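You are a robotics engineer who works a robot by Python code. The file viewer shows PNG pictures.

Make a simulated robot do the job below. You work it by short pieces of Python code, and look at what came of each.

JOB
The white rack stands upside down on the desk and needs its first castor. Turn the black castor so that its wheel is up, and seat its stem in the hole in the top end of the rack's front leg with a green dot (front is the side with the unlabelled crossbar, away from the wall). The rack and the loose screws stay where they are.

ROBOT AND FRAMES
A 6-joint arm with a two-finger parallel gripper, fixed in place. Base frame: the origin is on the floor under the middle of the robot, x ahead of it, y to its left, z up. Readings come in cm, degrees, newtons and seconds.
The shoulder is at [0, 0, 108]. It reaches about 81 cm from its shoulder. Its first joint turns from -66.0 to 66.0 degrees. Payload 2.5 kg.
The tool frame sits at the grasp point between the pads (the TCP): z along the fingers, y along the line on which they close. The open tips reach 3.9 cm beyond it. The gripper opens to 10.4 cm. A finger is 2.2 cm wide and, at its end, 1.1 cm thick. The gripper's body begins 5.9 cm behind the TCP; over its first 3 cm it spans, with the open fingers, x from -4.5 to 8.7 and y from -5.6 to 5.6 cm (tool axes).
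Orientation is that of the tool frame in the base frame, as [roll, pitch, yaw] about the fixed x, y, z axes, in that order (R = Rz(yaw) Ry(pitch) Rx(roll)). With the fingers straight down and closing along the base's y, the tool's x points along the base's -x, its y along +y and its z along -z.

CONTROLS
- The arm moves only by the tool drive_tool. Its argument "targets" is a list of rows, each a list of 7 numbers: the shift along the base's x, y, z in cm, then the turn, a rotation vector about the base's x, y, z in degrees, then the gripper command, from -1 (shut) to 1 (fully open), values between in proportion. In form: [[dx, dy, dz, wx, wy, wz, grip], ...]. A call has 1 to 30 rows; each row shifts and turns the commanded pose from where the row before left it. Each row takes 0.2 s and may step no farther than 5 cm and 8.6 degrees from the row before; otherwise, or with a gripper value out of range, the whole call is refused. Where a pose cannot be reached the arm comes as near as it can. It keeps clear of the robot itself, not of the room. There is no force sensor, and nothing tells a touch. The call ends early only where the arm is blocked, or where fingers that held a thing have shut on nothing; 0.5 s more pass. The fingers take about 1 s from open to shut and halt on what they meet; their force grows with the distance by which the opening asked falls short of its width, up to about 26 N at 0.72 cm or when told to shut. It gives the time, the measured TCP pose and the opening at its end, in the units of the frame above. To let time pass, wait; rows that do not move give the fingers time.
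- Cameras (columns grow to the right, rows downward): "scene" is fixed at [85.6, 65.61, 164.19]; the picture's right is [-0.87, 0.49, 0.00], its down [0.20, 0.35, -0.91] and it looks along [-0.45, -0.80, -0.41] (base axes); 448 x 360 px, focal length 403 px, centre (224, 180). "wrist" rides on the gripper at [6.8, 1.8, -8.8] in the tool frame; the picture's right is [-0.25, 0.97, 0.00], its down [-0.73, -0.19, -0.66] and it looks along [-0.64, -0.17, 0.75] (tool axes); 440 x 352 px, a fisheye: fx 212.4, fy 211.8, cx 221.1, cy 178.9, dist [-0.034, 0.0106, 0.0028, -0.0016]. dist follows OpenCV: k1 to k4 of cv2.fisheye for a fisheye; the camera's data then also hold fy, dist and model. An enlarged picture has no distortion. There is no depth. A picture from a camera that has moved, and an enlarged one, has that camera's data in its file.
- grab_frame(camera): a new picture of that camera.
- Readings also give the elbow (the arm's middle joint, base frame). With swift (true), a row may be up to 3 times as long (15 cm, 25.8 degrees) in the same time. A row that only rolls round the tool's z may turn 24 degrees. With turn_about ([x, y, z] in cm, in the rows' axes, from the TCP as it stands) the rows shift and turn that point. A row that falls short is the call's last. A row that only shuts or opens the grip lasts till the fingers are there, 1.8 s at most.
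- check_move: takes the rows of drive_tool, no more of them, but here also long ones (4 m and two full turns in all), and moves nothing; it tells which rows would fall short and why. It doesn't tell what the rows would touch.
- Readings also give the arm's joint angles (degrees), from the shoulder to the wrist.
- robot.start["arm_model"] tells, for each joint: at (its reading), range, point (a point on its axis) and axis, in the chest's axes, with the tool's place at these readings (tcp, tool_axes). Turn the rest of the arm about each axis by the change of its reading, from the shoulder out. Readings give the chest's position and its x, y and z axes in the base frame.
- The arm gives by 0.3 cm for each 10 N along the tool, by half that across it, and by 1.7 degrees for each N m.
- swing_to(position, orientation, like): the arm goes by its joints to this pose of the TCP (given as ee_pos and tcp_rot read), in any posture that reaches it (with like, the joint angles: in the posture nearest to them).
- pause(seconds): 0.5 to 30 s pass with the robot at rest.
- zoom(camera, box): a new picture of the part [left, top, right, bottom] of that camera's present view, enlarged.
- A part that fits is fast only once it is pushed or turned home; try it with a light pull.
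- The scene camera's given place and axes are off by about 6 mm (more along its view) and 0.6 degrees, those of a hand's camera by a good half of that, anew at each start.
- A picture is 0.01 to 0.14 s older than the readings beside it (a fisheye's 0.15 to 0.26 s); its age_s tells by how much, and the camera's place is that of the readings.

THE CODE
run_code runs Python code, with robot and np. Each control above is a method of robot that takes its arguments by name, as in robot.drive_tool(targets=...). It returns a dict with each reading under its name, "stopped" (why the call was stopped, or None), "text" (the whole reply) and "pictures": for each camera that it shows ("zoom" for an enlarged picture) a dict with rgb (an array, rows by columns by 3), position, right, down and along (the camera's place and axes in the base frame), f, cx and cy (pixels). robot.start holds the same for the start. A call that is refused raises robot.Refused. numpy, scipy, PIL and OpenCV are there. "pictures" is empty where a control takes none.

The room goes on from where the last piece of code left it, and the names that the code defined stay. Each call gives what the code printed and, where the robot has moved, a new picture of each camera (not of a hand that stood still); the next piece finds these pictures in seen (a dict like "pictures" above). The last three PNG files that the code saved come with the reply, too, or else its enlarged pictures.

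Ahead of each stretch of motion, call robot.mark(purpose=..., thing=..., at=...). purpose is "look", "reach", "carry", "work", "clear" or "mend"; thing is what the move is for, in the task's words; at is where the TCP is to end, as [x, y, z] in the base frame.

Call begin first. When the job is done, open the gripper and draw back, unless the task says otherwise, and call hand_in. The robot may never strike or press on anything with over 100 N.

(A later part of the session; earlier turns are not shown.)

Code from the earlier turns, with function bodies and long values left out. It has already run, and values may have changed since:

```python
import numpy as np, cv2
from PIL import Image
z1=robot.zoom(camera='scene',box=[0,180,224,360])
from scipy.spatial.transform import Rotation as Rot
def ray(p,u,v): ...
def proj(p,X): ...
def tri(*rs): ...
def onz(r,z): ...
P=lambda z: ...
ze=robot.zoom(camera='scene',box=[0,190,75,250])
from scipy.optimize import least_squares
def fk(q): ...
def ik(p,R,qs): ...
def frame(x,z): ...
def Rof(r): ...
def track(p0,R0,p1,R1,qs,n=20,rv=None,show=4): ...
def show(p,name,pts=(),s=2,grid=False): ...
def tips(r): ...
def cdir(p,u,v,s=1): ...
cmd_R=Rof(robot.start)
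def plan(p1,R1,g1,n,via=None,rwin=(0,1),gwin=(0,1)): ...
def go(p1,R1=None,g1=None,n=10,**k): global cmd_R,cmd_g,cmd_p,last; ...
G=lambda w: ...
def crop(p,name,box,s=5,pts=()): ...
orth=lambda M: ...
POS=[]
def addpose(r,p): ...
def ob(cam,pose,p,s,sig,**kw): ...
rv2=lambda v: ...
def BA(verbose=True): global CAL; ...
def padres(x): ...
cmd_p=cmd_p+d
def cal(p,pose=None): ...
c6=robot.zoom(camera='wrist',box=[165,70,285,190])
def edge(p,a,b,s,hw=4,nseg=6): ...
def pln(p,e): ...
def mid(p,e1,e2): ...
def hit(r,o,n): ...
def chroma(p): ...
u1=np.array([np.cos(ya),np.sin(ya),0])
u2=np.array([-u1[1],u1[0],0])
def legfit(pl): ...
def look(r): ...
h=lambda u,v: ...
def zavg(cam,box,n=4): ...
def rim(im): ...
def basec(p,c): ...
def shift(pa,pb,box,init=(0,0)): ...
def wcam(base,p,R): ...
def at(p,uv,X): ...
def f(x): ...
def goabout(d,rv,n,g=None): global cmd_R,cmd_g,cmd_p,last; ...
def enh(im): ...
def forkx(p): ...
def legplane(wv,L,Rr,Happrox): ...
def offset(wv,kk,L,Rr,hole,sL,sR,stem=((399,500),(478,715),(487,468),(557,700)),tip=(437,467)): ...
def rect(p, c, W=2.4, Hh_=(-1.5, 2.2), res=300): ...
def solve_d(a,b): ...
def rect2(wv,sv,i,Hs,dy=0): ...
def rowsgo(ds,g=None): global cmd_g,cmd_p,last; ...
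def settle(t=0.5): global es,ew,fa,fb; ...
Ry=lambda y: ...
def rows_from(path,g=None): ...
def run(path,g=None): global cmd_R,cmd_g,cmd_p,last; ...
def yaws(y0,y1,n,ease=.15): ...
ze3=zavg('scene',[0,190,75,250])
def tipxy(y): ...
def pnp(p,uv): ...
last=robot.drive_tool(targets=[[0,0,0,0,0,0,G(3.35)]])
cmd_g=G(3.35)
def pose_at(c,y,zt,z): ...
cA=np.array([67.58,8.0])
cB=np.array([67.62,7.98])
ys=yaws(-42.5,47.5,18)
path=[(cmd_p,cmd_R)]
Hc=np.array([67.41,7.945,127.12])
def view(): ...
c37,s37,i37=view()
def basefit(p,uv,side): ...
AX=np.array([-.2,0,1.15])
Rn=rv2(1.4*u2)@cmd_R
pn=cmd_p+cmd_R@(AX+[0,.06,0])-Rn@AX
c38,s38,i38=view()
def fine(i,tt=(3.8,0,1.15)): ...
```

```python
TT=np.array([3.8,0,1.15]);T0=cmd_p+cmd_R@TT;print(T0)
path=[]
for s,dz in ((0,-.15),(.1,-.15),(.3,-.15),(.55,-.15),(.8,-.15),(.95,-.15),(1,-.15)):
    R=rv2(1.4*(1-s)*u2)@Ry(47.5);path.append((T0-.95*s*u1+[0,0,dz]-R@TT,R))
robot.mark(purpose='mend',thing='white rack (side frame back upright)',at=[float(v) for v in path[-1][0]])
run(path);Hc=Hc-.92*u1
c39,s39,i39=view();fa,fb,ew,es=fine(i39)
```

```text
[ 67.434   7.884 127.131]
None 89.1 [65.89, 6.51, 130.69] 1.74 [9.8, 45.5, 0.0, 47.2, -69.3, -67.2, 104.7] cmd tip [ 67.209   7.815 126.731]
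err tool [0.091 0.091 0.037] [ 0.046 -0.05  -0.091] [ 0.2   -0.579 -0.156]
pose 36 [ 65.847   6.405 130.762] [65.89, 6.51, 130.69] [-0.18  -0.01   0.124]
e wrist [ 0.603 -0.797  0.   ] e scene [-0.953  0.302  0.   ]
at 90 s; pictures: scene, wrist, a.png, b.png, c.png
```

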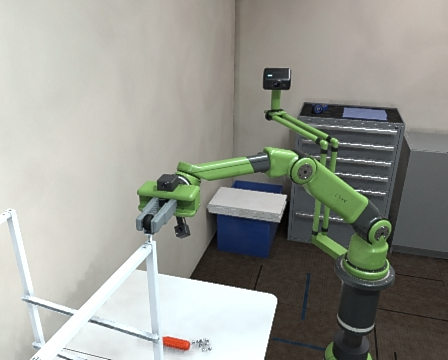

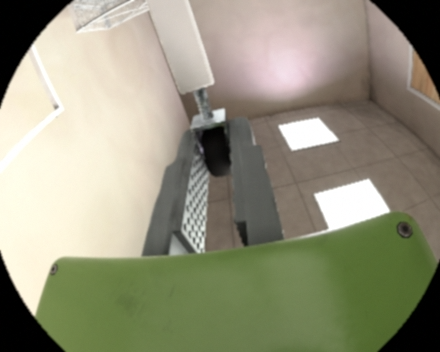

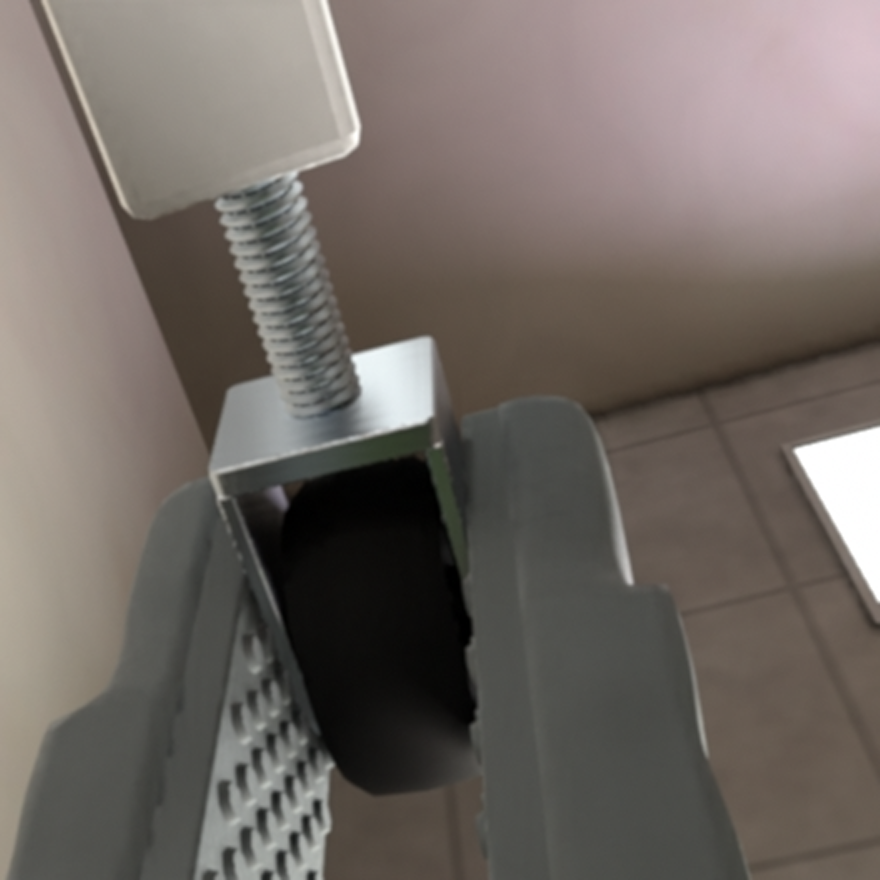

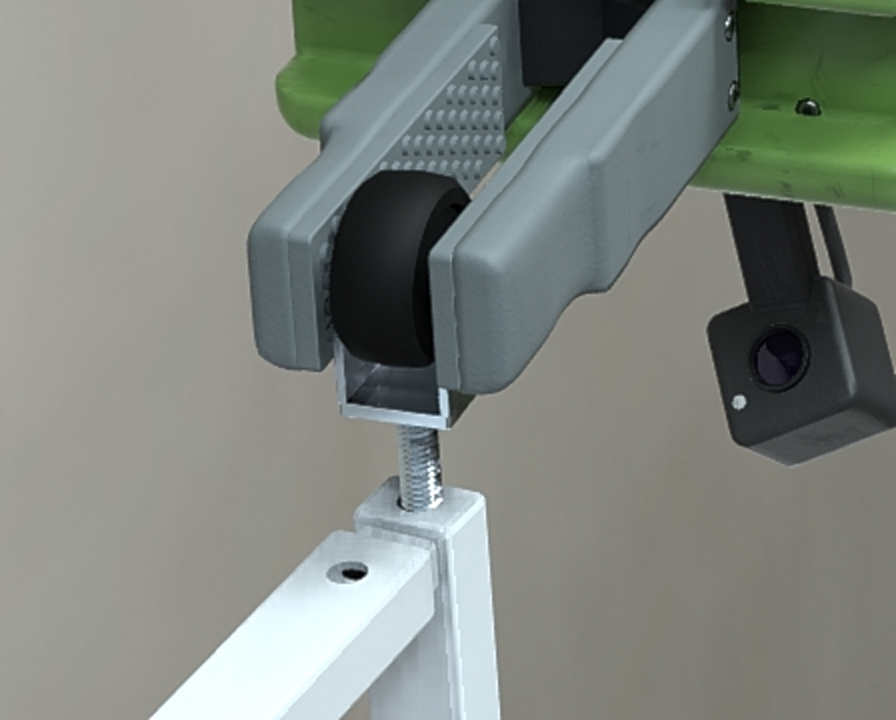

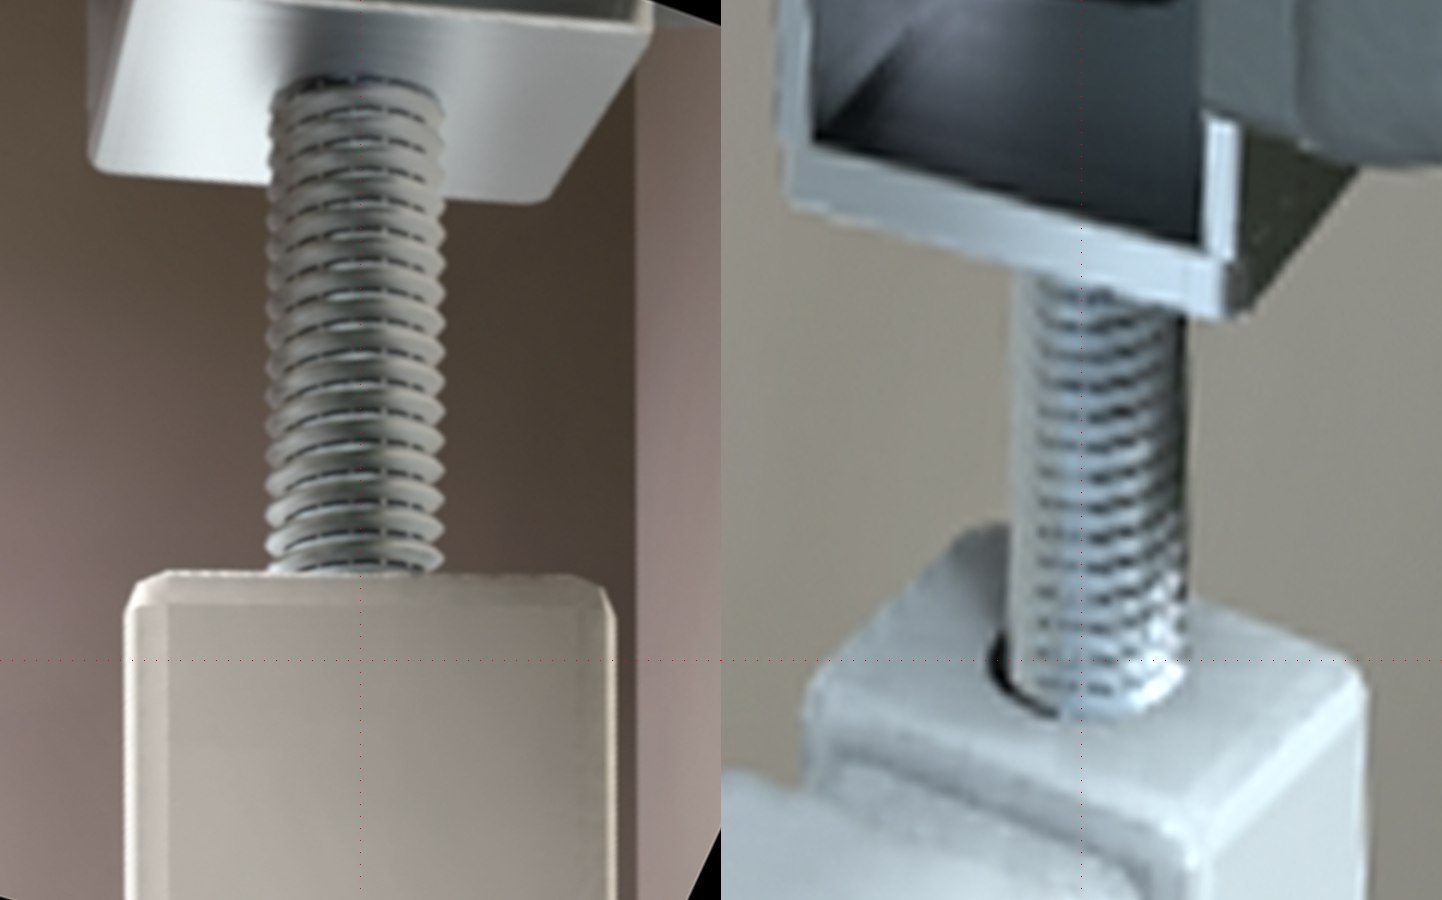

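```python
zz3=P(robot.zoom(camera='scene',box=[0,180,224,360]));ze4=zavg('scene',[0,190,75,250],2)
Image.fromarray(np.hstack([P(z1)['rgb'],zz3['rgb']])).resize((1792,720),Image.BICUBIC).save('a.png')
Image.fromarray(np.hstack([P(ze)['rgb'][60:300,:200],ze3['rgb'][60:300,:200],ze4['rgb'][60:300,:200]])).resize((1200,480),Image.BICUBIC).save('b.png')
show(P(robot.zoom(camera='wrist',box=[0,0,180,150])),'c.png')
```

```text
at 90 s; pictures: a.png, b.png, c.png
```

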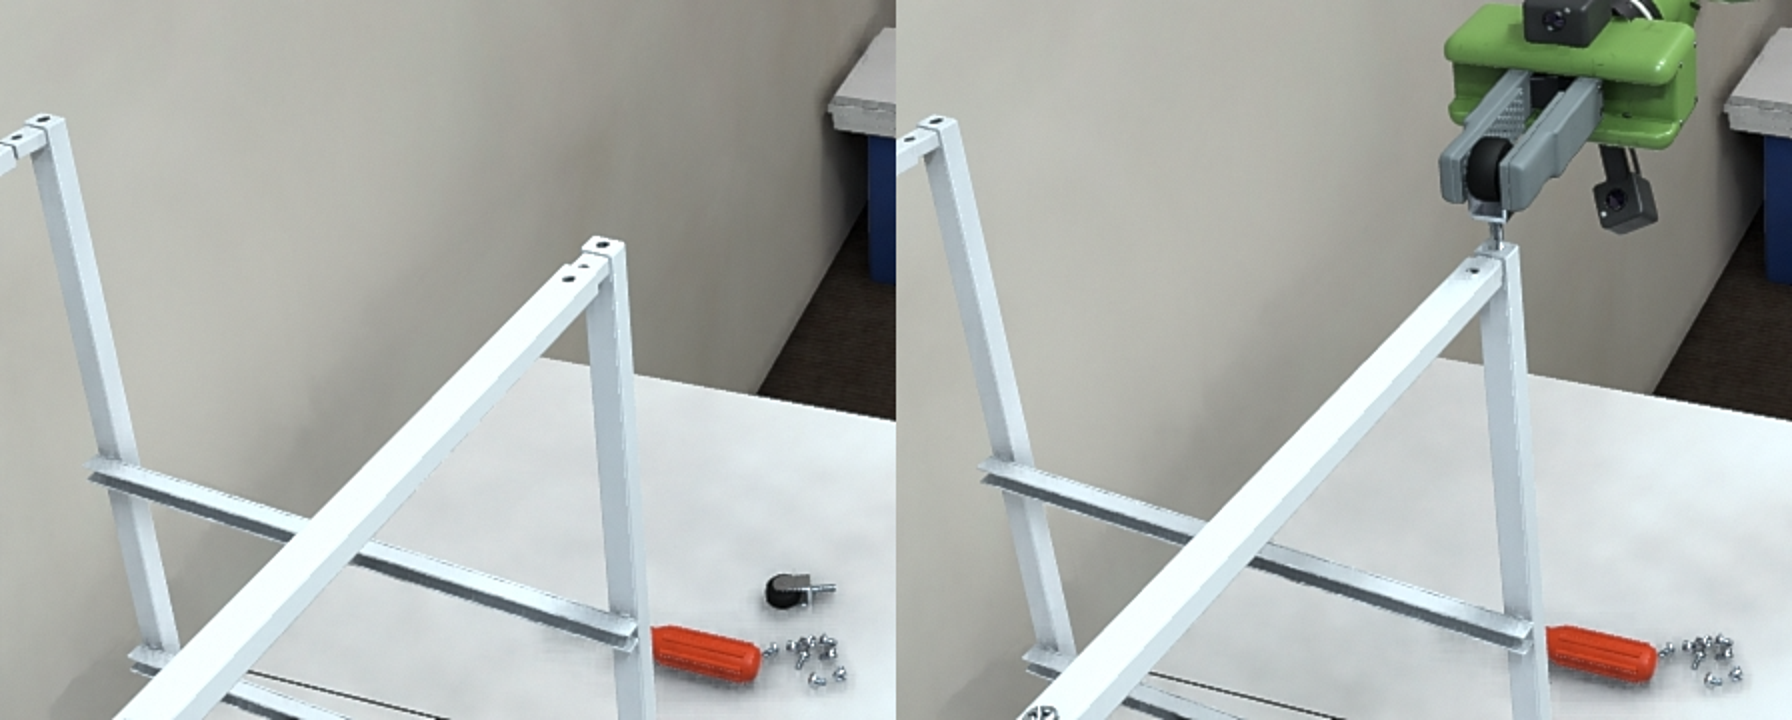

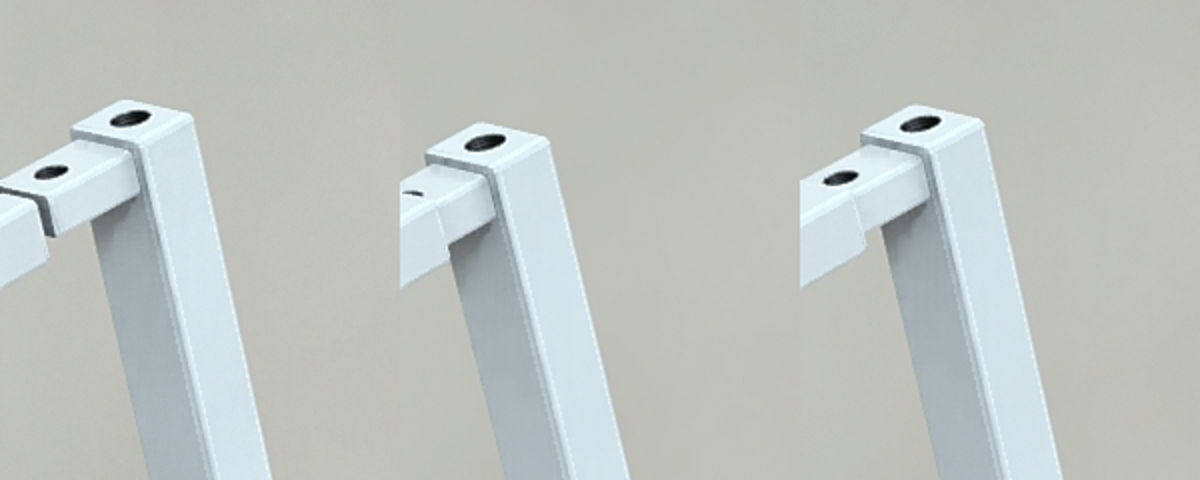

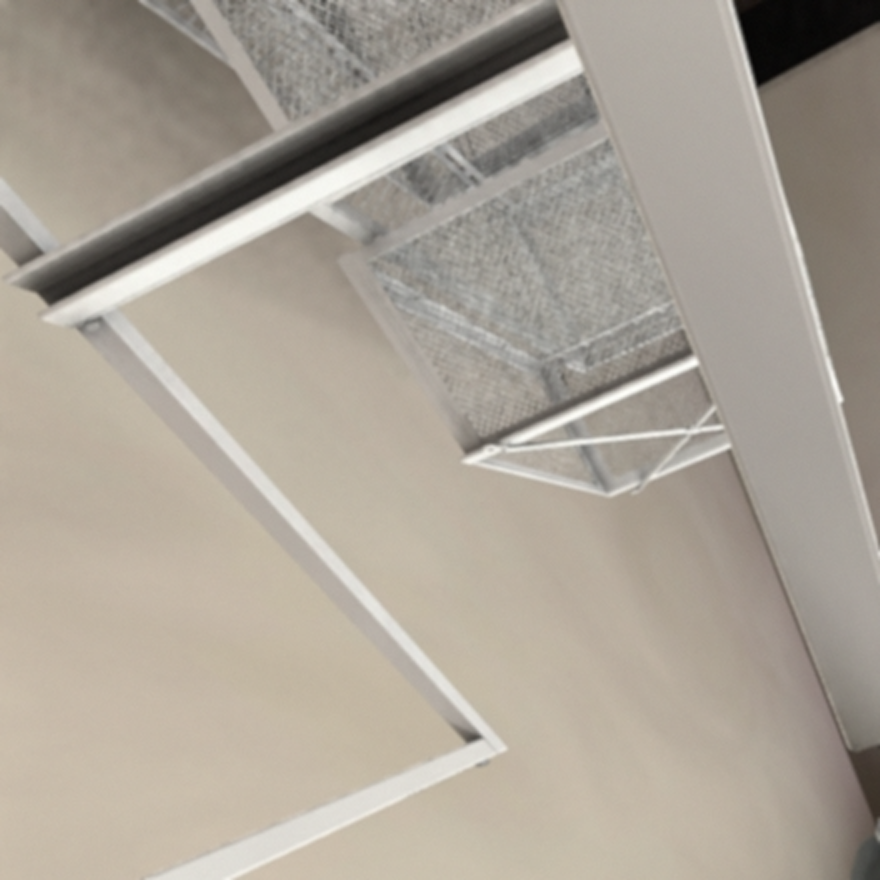

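```python
def stroke(y0,y1,TT,dz=0,dxy=(-.02,.03),n=24):
    T0=cmd_p+cmd_R@TT;path=[]
    if dz: path.append((T0+[0,0,dz]-Ry(y0)@TT,Ry(y0)))
    for y in yaws(y0,y1,n):
        s=(y0-y)/(y0-y1);path.append((T0+[dxy[0]*s,dxy[1]*s,dz]-Ry(y)@TT,Ry(y)))
    robot.mark(purpose='work',thing='black castor (turn it into the thread)',at=[float(v) for v in path[-1][0]])
    run(path)
stroke(47.5,-38,TT)
c40,s40,i40=view();fa,fb,ew,es=fine(i40)
```

```text
None 94.5 [65.72, 7.96, 130.75] 1.74 [-22.9, 48.3, 0.0, 41.6, 109.9, -71.5, -70.8] cmd tip [ 67.272   6.844 126.731]
err tool [ 0.031 -0.076 -0.021] [ 0.163 -0.126 -0.001] [-0.2  -0.02 -0.4 ]
pose 37 [ 65.714   7.87  130.65 ] [65.72, 7.95, 130.75] [-0.091  0.097  0.005]
e wrist [-0.746 -0.666  0.   ] e scene [-0.953  0.302  0.   ]
at 95 s; pictures: scene, wrist, a.png, b.png, c.png
```

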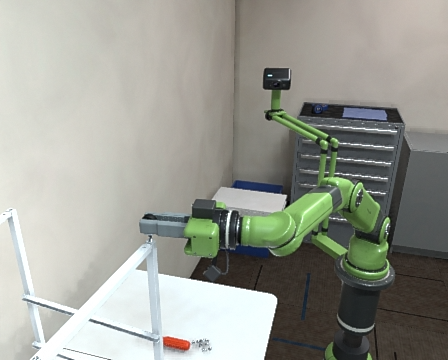

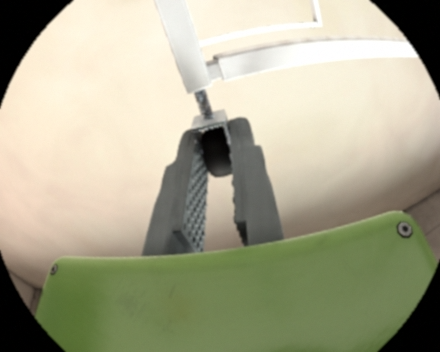

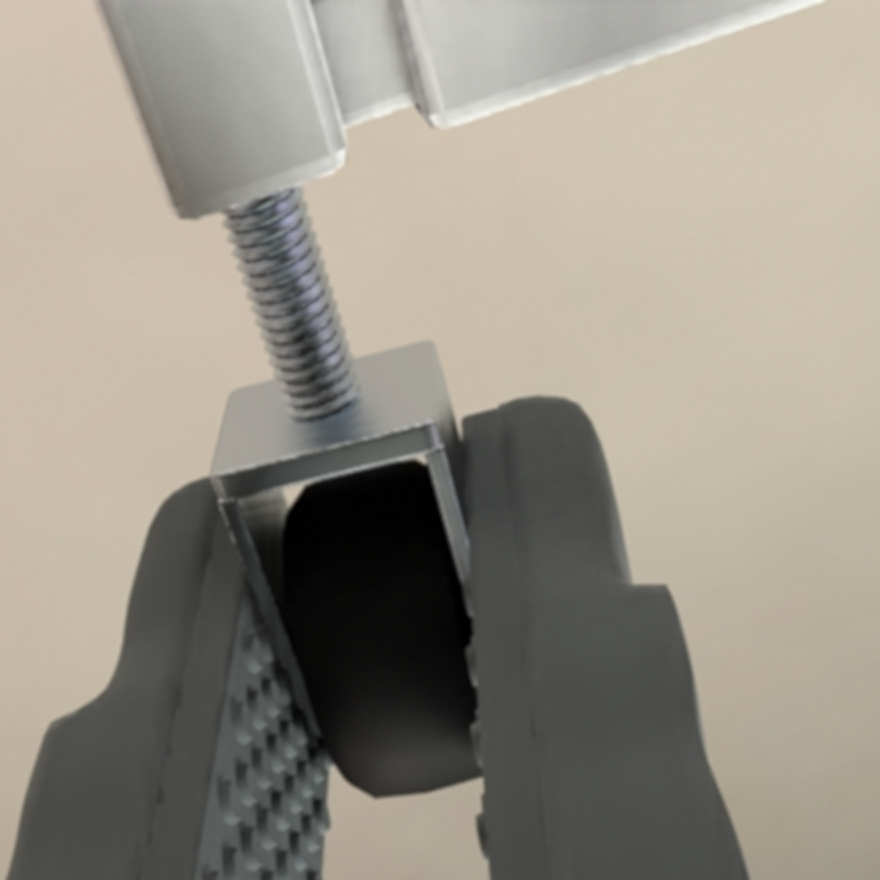

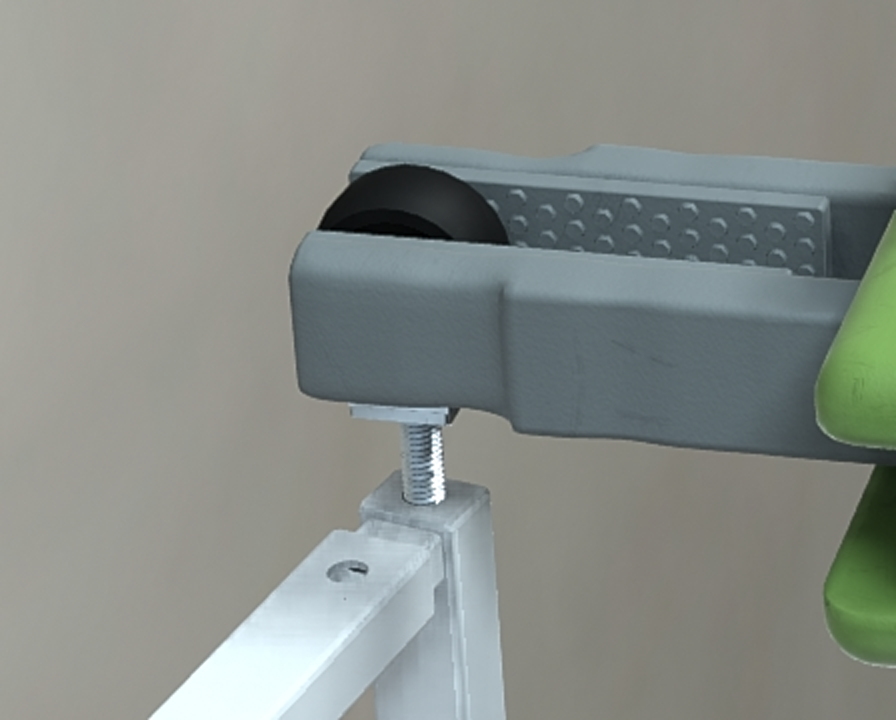

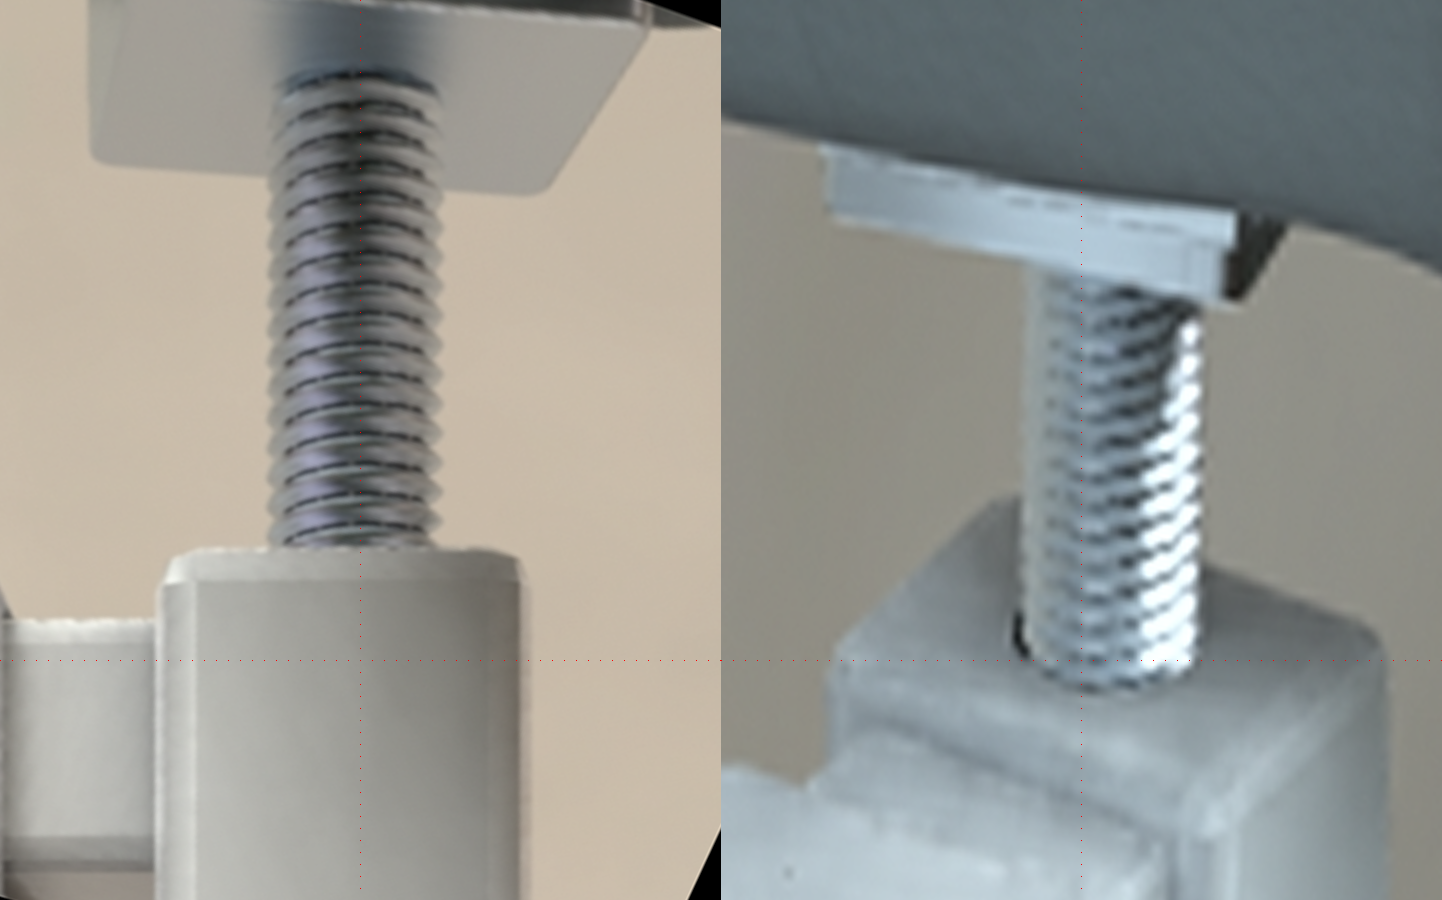

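```python
robot.mark(purpose='work',thing='black castor (light pull)',at=[float(v) for v in cmd_p+[0,0,.17]])
rowsgo([[0,0,.17]]);i41=settle()
```

```text
None 95.6 [65.77, 7.91, 130.86] 1.74 [-22.8, 48.5, 0.0, 41.0, 110.3, -71.4, -71.0] cmd tip [ 67.272   6.844 126.901]
err tool [ 0.091 -0.085  0.05 ] [ 0.303 -0.134  0.104] [-0.1    0.196 -0.042]
pose 38 [ 65.784   7.981 130.622] [65.76, 7.91, 130.91] [-0.177  0.099  0.108]
e wrist [-0.746 -0.666  0.   ] e scene [-0.953  0.302  0.   ]
at 96 s; pictures: scene, wrist, c.png
```

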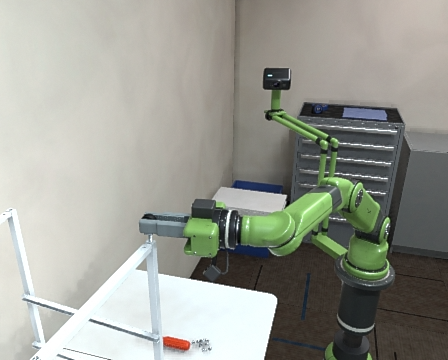

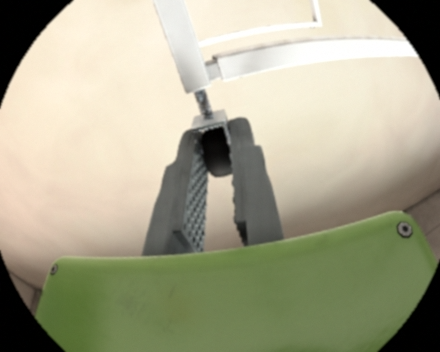

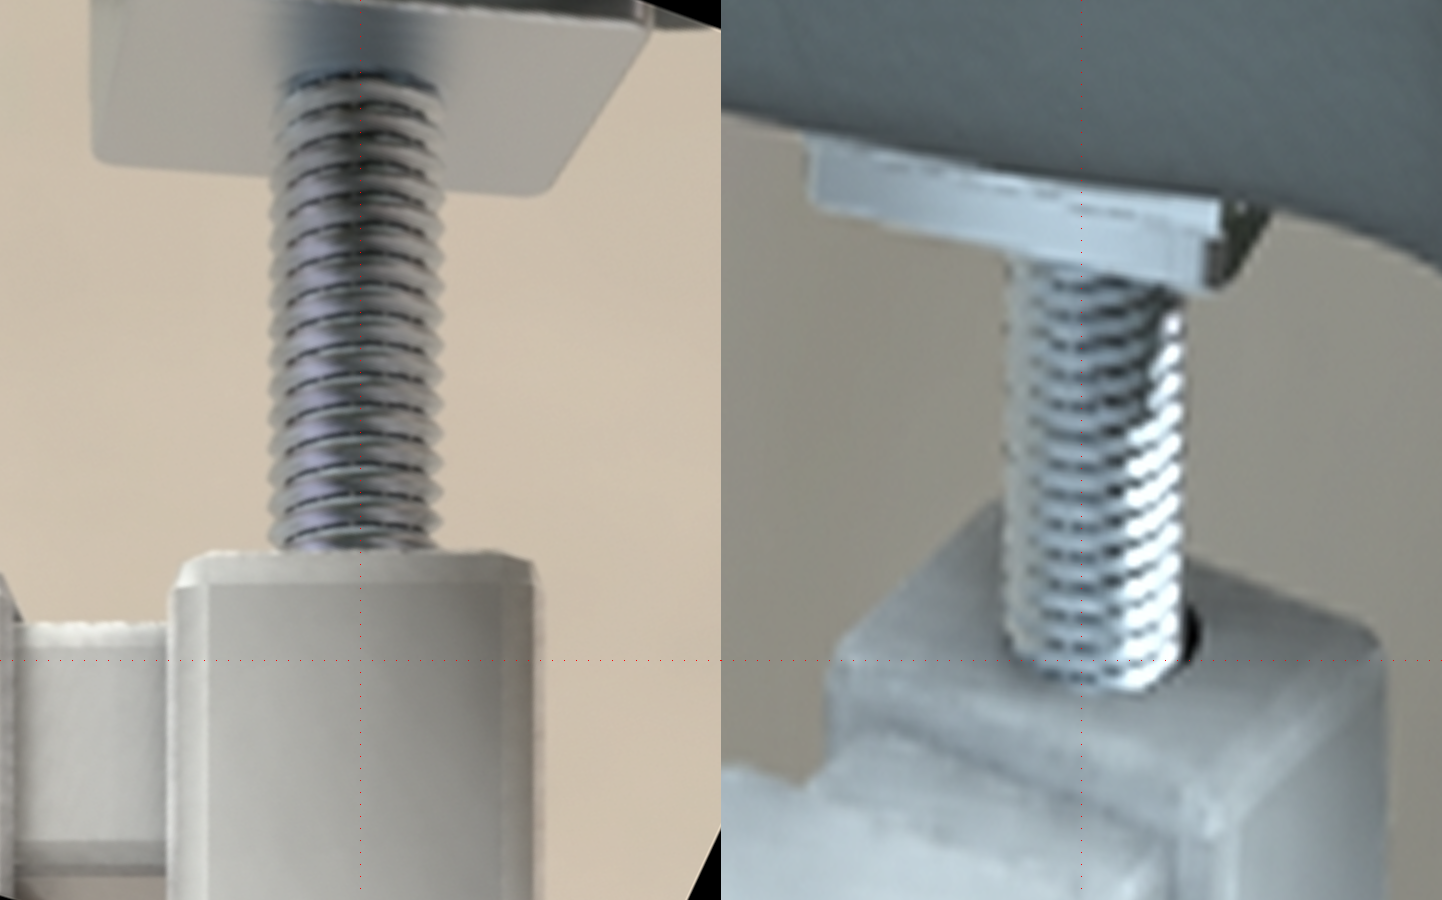

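```python
rowsgo([[0,0,.08]]);i42=settle()
```

```text
None 96.5 [65.88, 7.91, 130.99] 1.68 [-22.8, 48.4, 0.0, 40.9, 110.2, -71.4, -70.9] cmd tip [ 67.272   6.844 126.981]
err tool [ 0.041 -0.017  0.136] [ 0.175 -0.174  0.082] [-0.     0.026  0.097]
pose 39 [ 65.752   7.873 130.726] [65.89, 7.91, 130.99] [0.014 0.14  0.123]
e wrist [-0.745 -0.667  0.   ] e scene [-0.953  0.302  0.   ]
at 97 s; pictures: scene, wrist, c.png
```

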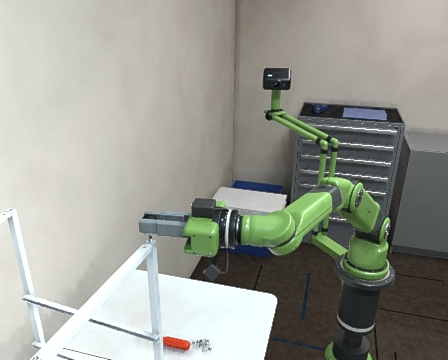

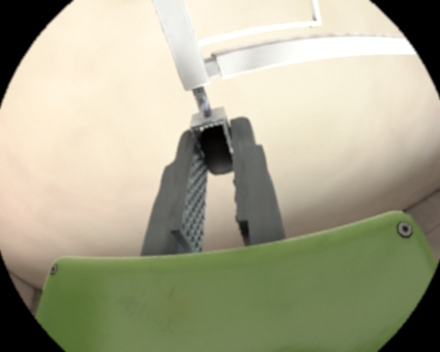

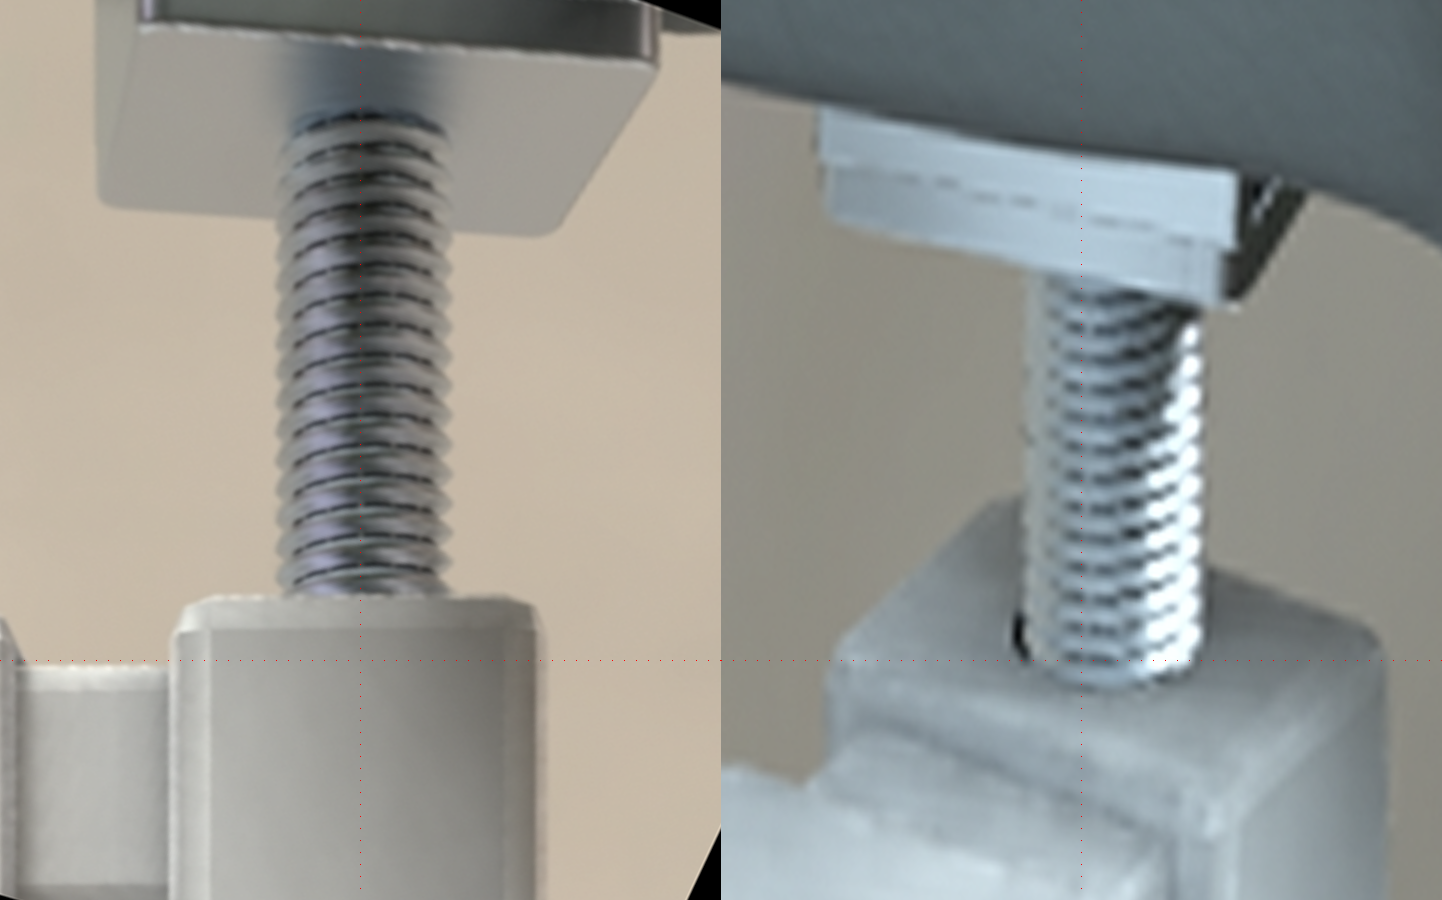

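```python
c42=zavg('wrist',[165,70,285,190],3);s42=zavg('scene',[115,200,190,260],3)
Image.fromarray(np.hstack([c40['rgb'],c42['rgb']])).resize((1760,880),Image.BICUBIC).save('a.png')
Image.fromarray(np.hstack([s40['rgb'],s42['rgb']])).resize((1792,720),Image.BICUBIC).save('b.png')
print(cmd_g,last['text'])
```

```text
-1.0 time: 96.5
ee_pos: [65.88, 7.91, 130.99]
tcp_rot: [105.0, 89.9, 67.0]
width: 1.68
joint angles: [-22.8, 48.4, 0.0, 40.9, 110.2, -71.4, -70.9]
elbow: [24.28, 10.8, 127.71]
joints allow a turn about the tool's z of: [240.0, -100.0]
chest position: [0.01, -0.08, 107.94]
chest axes: [[1.0, 0.0, 0.0], [0.0, 1.0, 0.0], [0.0, 0.0, 1.0]]
at 97 s; pictures: a.png, b.png
```

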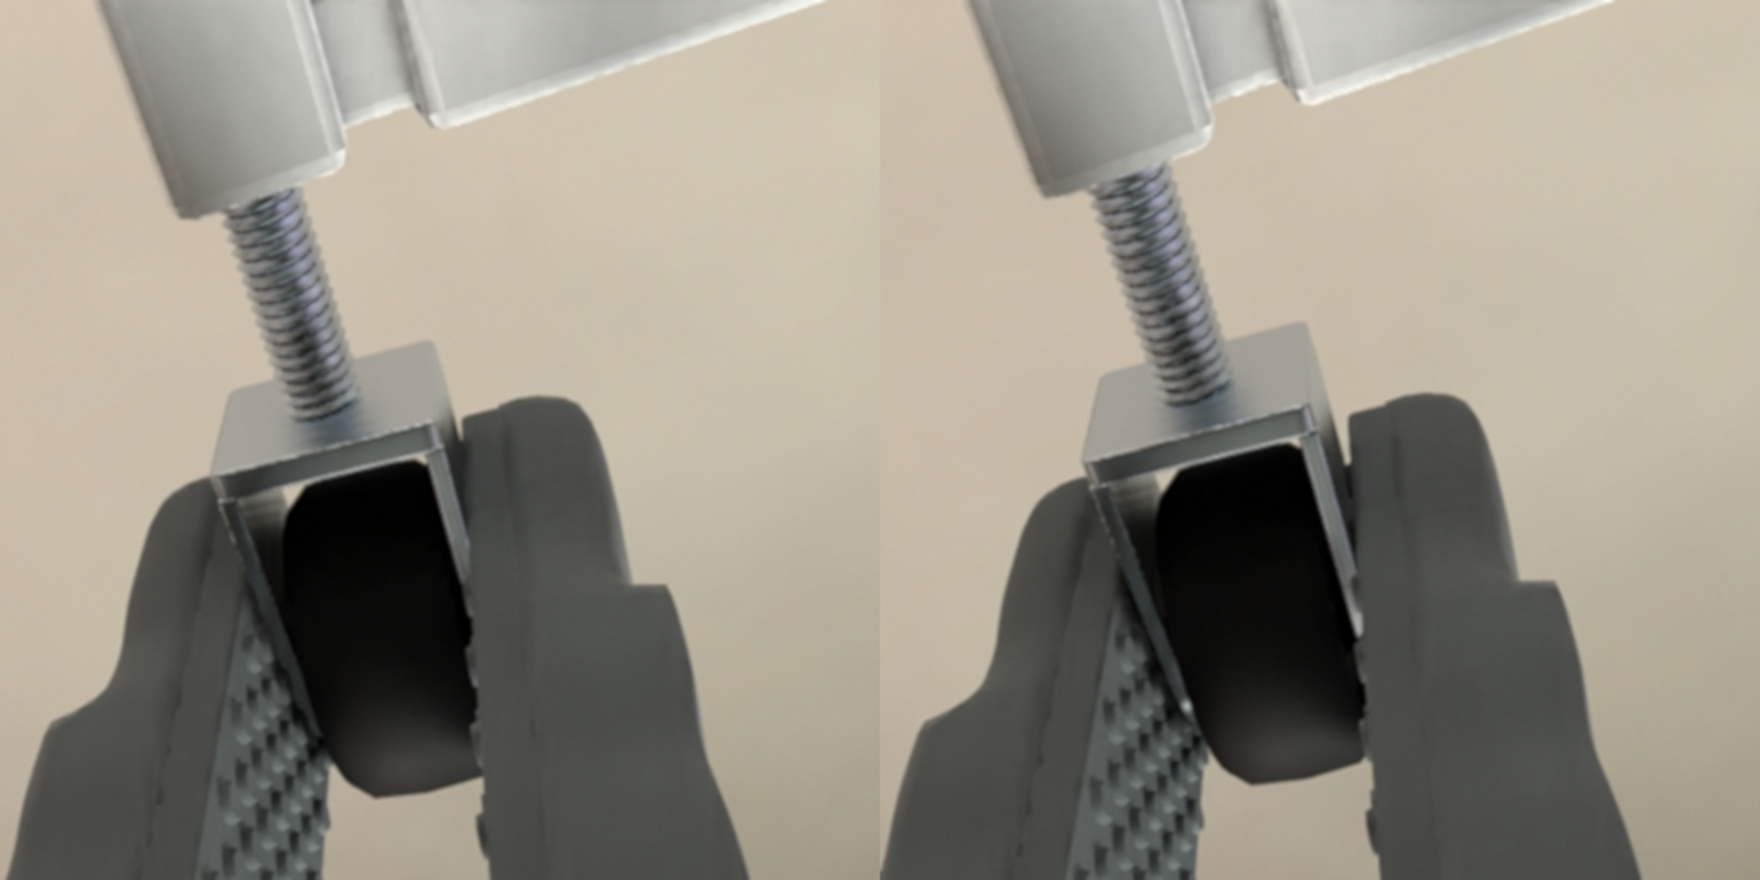

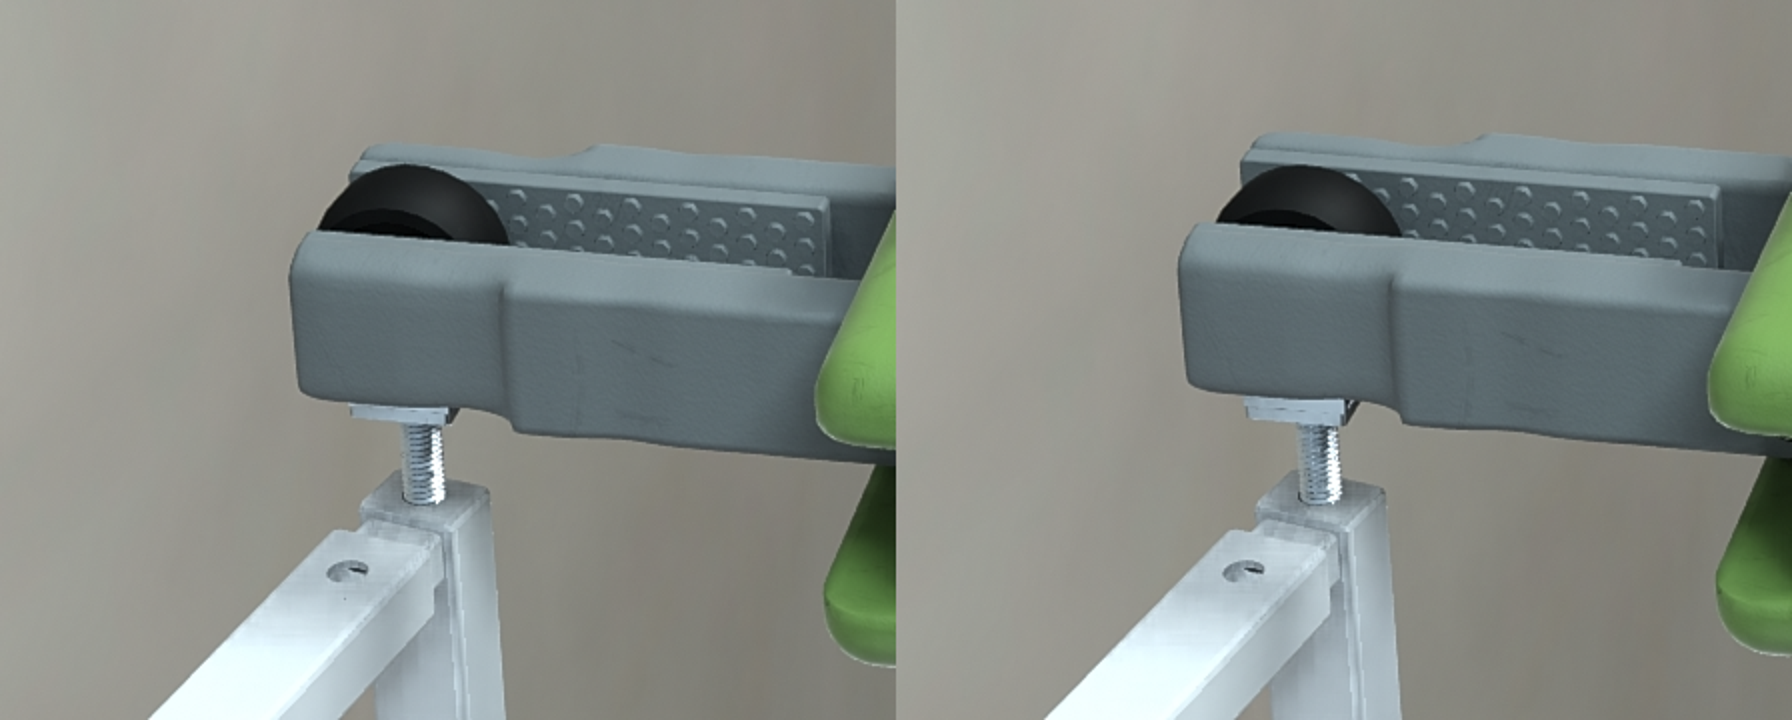

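```python
for _ in range(2):
    r=robot.pause(seconds=.5);c=P(robot.zoom(camera='wrist',box=[165,70,285,190]))
    print(r['width'],r['ee_pos'],'Rfinger',shift(c40,c,(240,185,325,300)),'Lfinger',shift(c40,c,(45,240,95,350)),'base',shift(c40,c,(105,165,222,225),(-3,-8)))
```

```text
1.68 [65.89, 7.91, 130.99] Rfinger (array([ 2.831, -1.232], dtype=float32), 1.0) Lfinger (array([-2.525,  0.151], dtype=float32), 0.999) base (array([-4.355, -8.302], dtype=float32), 0.99)
1.68 [65.9, 7.91, 130.99] Rfinger (array([0.01 , 0.008], dtype=float32), 1.0) Lfinger (array([ 0.057, -0.012], dtype=float32), 1.0) base (array([-4.392, -7.757], dtype=float32), 0.99)
at 98 s; pictures: scene, wrist, 575_zoom.png, 577_zoom.png
```

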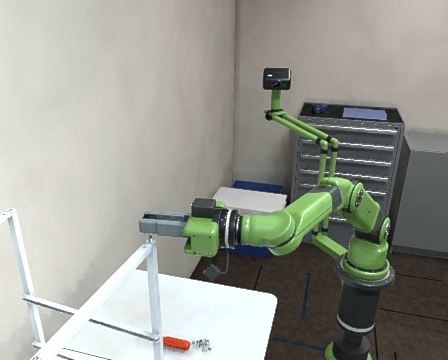

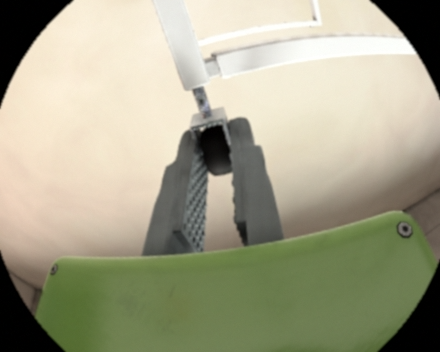

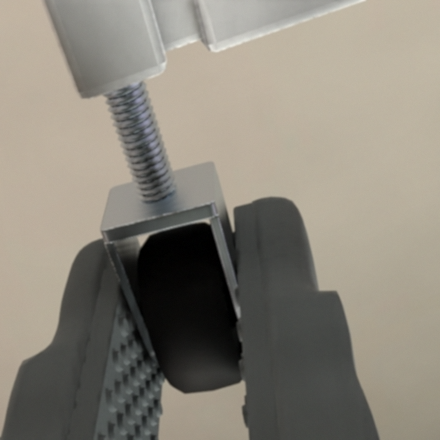

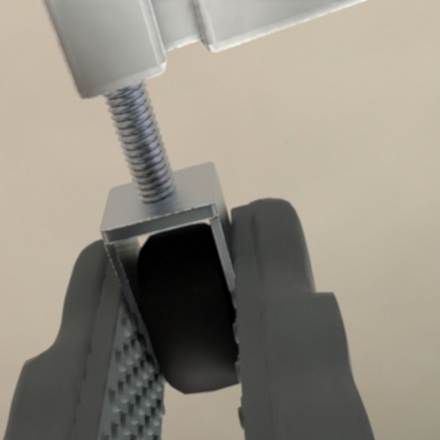

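```python
rowsgo([[0,0,.1]]);i43=settle()
c=P(robot.zoom(camera='wrist',box=[165,70,285,190]))
print('Rfinger',shift(c40,c,(240,185,325,300)),'base',shift(c40,c,(105,165,222,225),(-3,-8)))
```

```text
None 98.6 [65.81, 7.83, 131.01] 1.68 [-22.8, 48.5, 0.0, 40.4, 110.4, -71.4, -71.3] cmd tip [ 67.272   6.844 127.081]
err tool [ 0.121 -0.123  0.13 ] [ 0.126 -0.162  0.088] [-0.1    0.025  0.097]
pose 40 [ 65.743   7.916 130.897] [65.81, 7.83, 131.01] [-0.033  0.106 -0.092]
e wrist [-0.745 -0.667  0.   ] e scene [-0.953  0.302  0.   ]
Rfinger (array([0.026, 0.022], dtype=float32), 1.0) base (array([-4.411, -7.737], dtype=float32), 0.99)
at 99 s; pictures: scene, wrist, c.png
```

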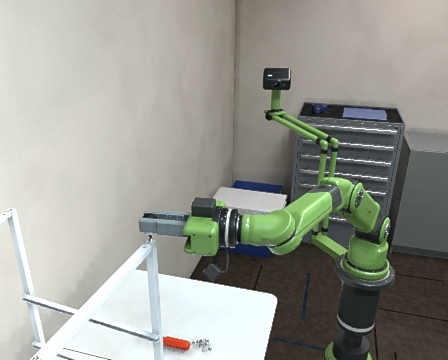

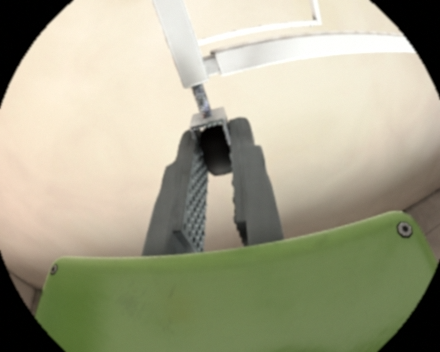

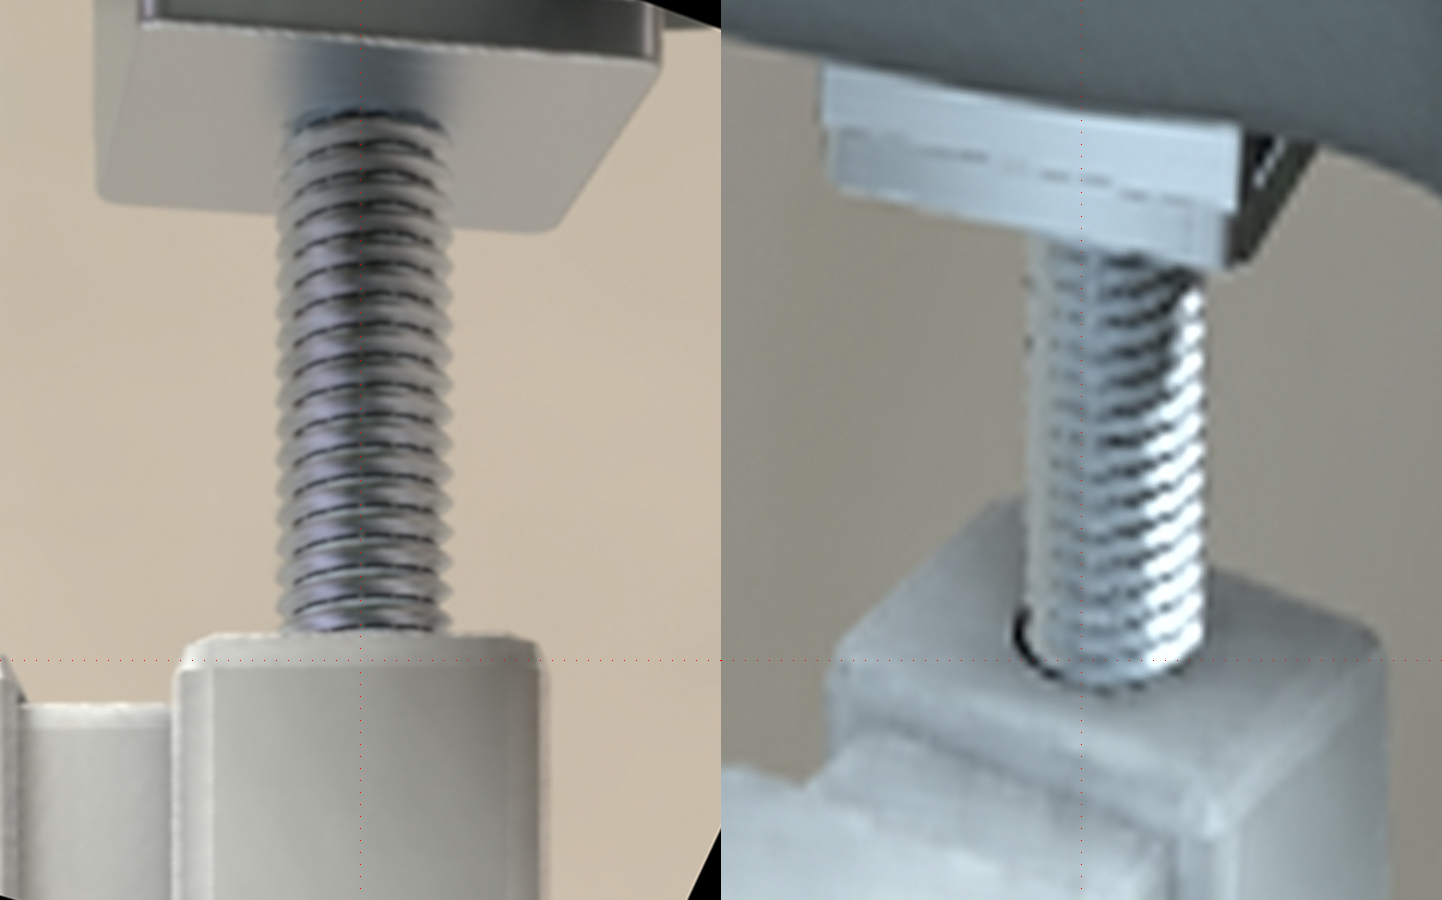

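```python
print('c42',shift(c40,c42,(240,185,325,300)))
robot.mark(purpose='work',thing='black castor stem into the hole of the front leg with the green dot',at=[float(v) for v in cmd_p+[0,0,-.2]])
rowsgo([[0,0,-.2]])
def watch(n=3):
    for _ in range(n):
        r=robot.pause(seconds=.5);c=P(robot.zoom(camera='wrist',box=[165,70,285,190]))
        print(r['time'],r['width'],(cmd_R.T@np.degrees(Rot.from_matrix(Rof(r)@cmd_R.T).as_rotvec())),'Rf',shift(c40,c,(240,185,325,300))[0],'base',shift(c40,c,(105,165,222,225),(-3,-8))[0],'leg',shift(c40,c,(70,40,110,115),(-4,-10))[0])
watch(2);i44=settle()
```

```text
c42 (array([ 3.479, -1.461], dtype=float32), 1.0)
None 99.6 [65.64, 7.9, 130.91] 1.68 [-22.8, 48.5, 0.0, 40.8, 110.2, -71.4, -71.0] cmd tip [ 67.272   6.844 126.881]
err tool [ 0.021 -0.172 -0.047] [ 0.122 -0.144  0.099] [ 0.    -0.012  0.099]
100.1 1.68 [-0.1 -0.   0. ] Rf [0.011 0.032] base [-4.438 -7.744] leg [ -9.235 -10.443]
100.6 1.68 [-0.2   -0.018  0.098] Rf [0.013 0.004] base [-4.435 -7.736] leg [ -9.159 -10.382]
pose 41 [ 65.783   7.894 130.845] [65.63, 7.9, 130.91] [-0.041  0.187 -0.067]
e wrist [-0.745 -0.667  0.   ] e scene [-0.953  0.302  0.   ]
at 101 s; pictures: scene, wrist, c.png
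```

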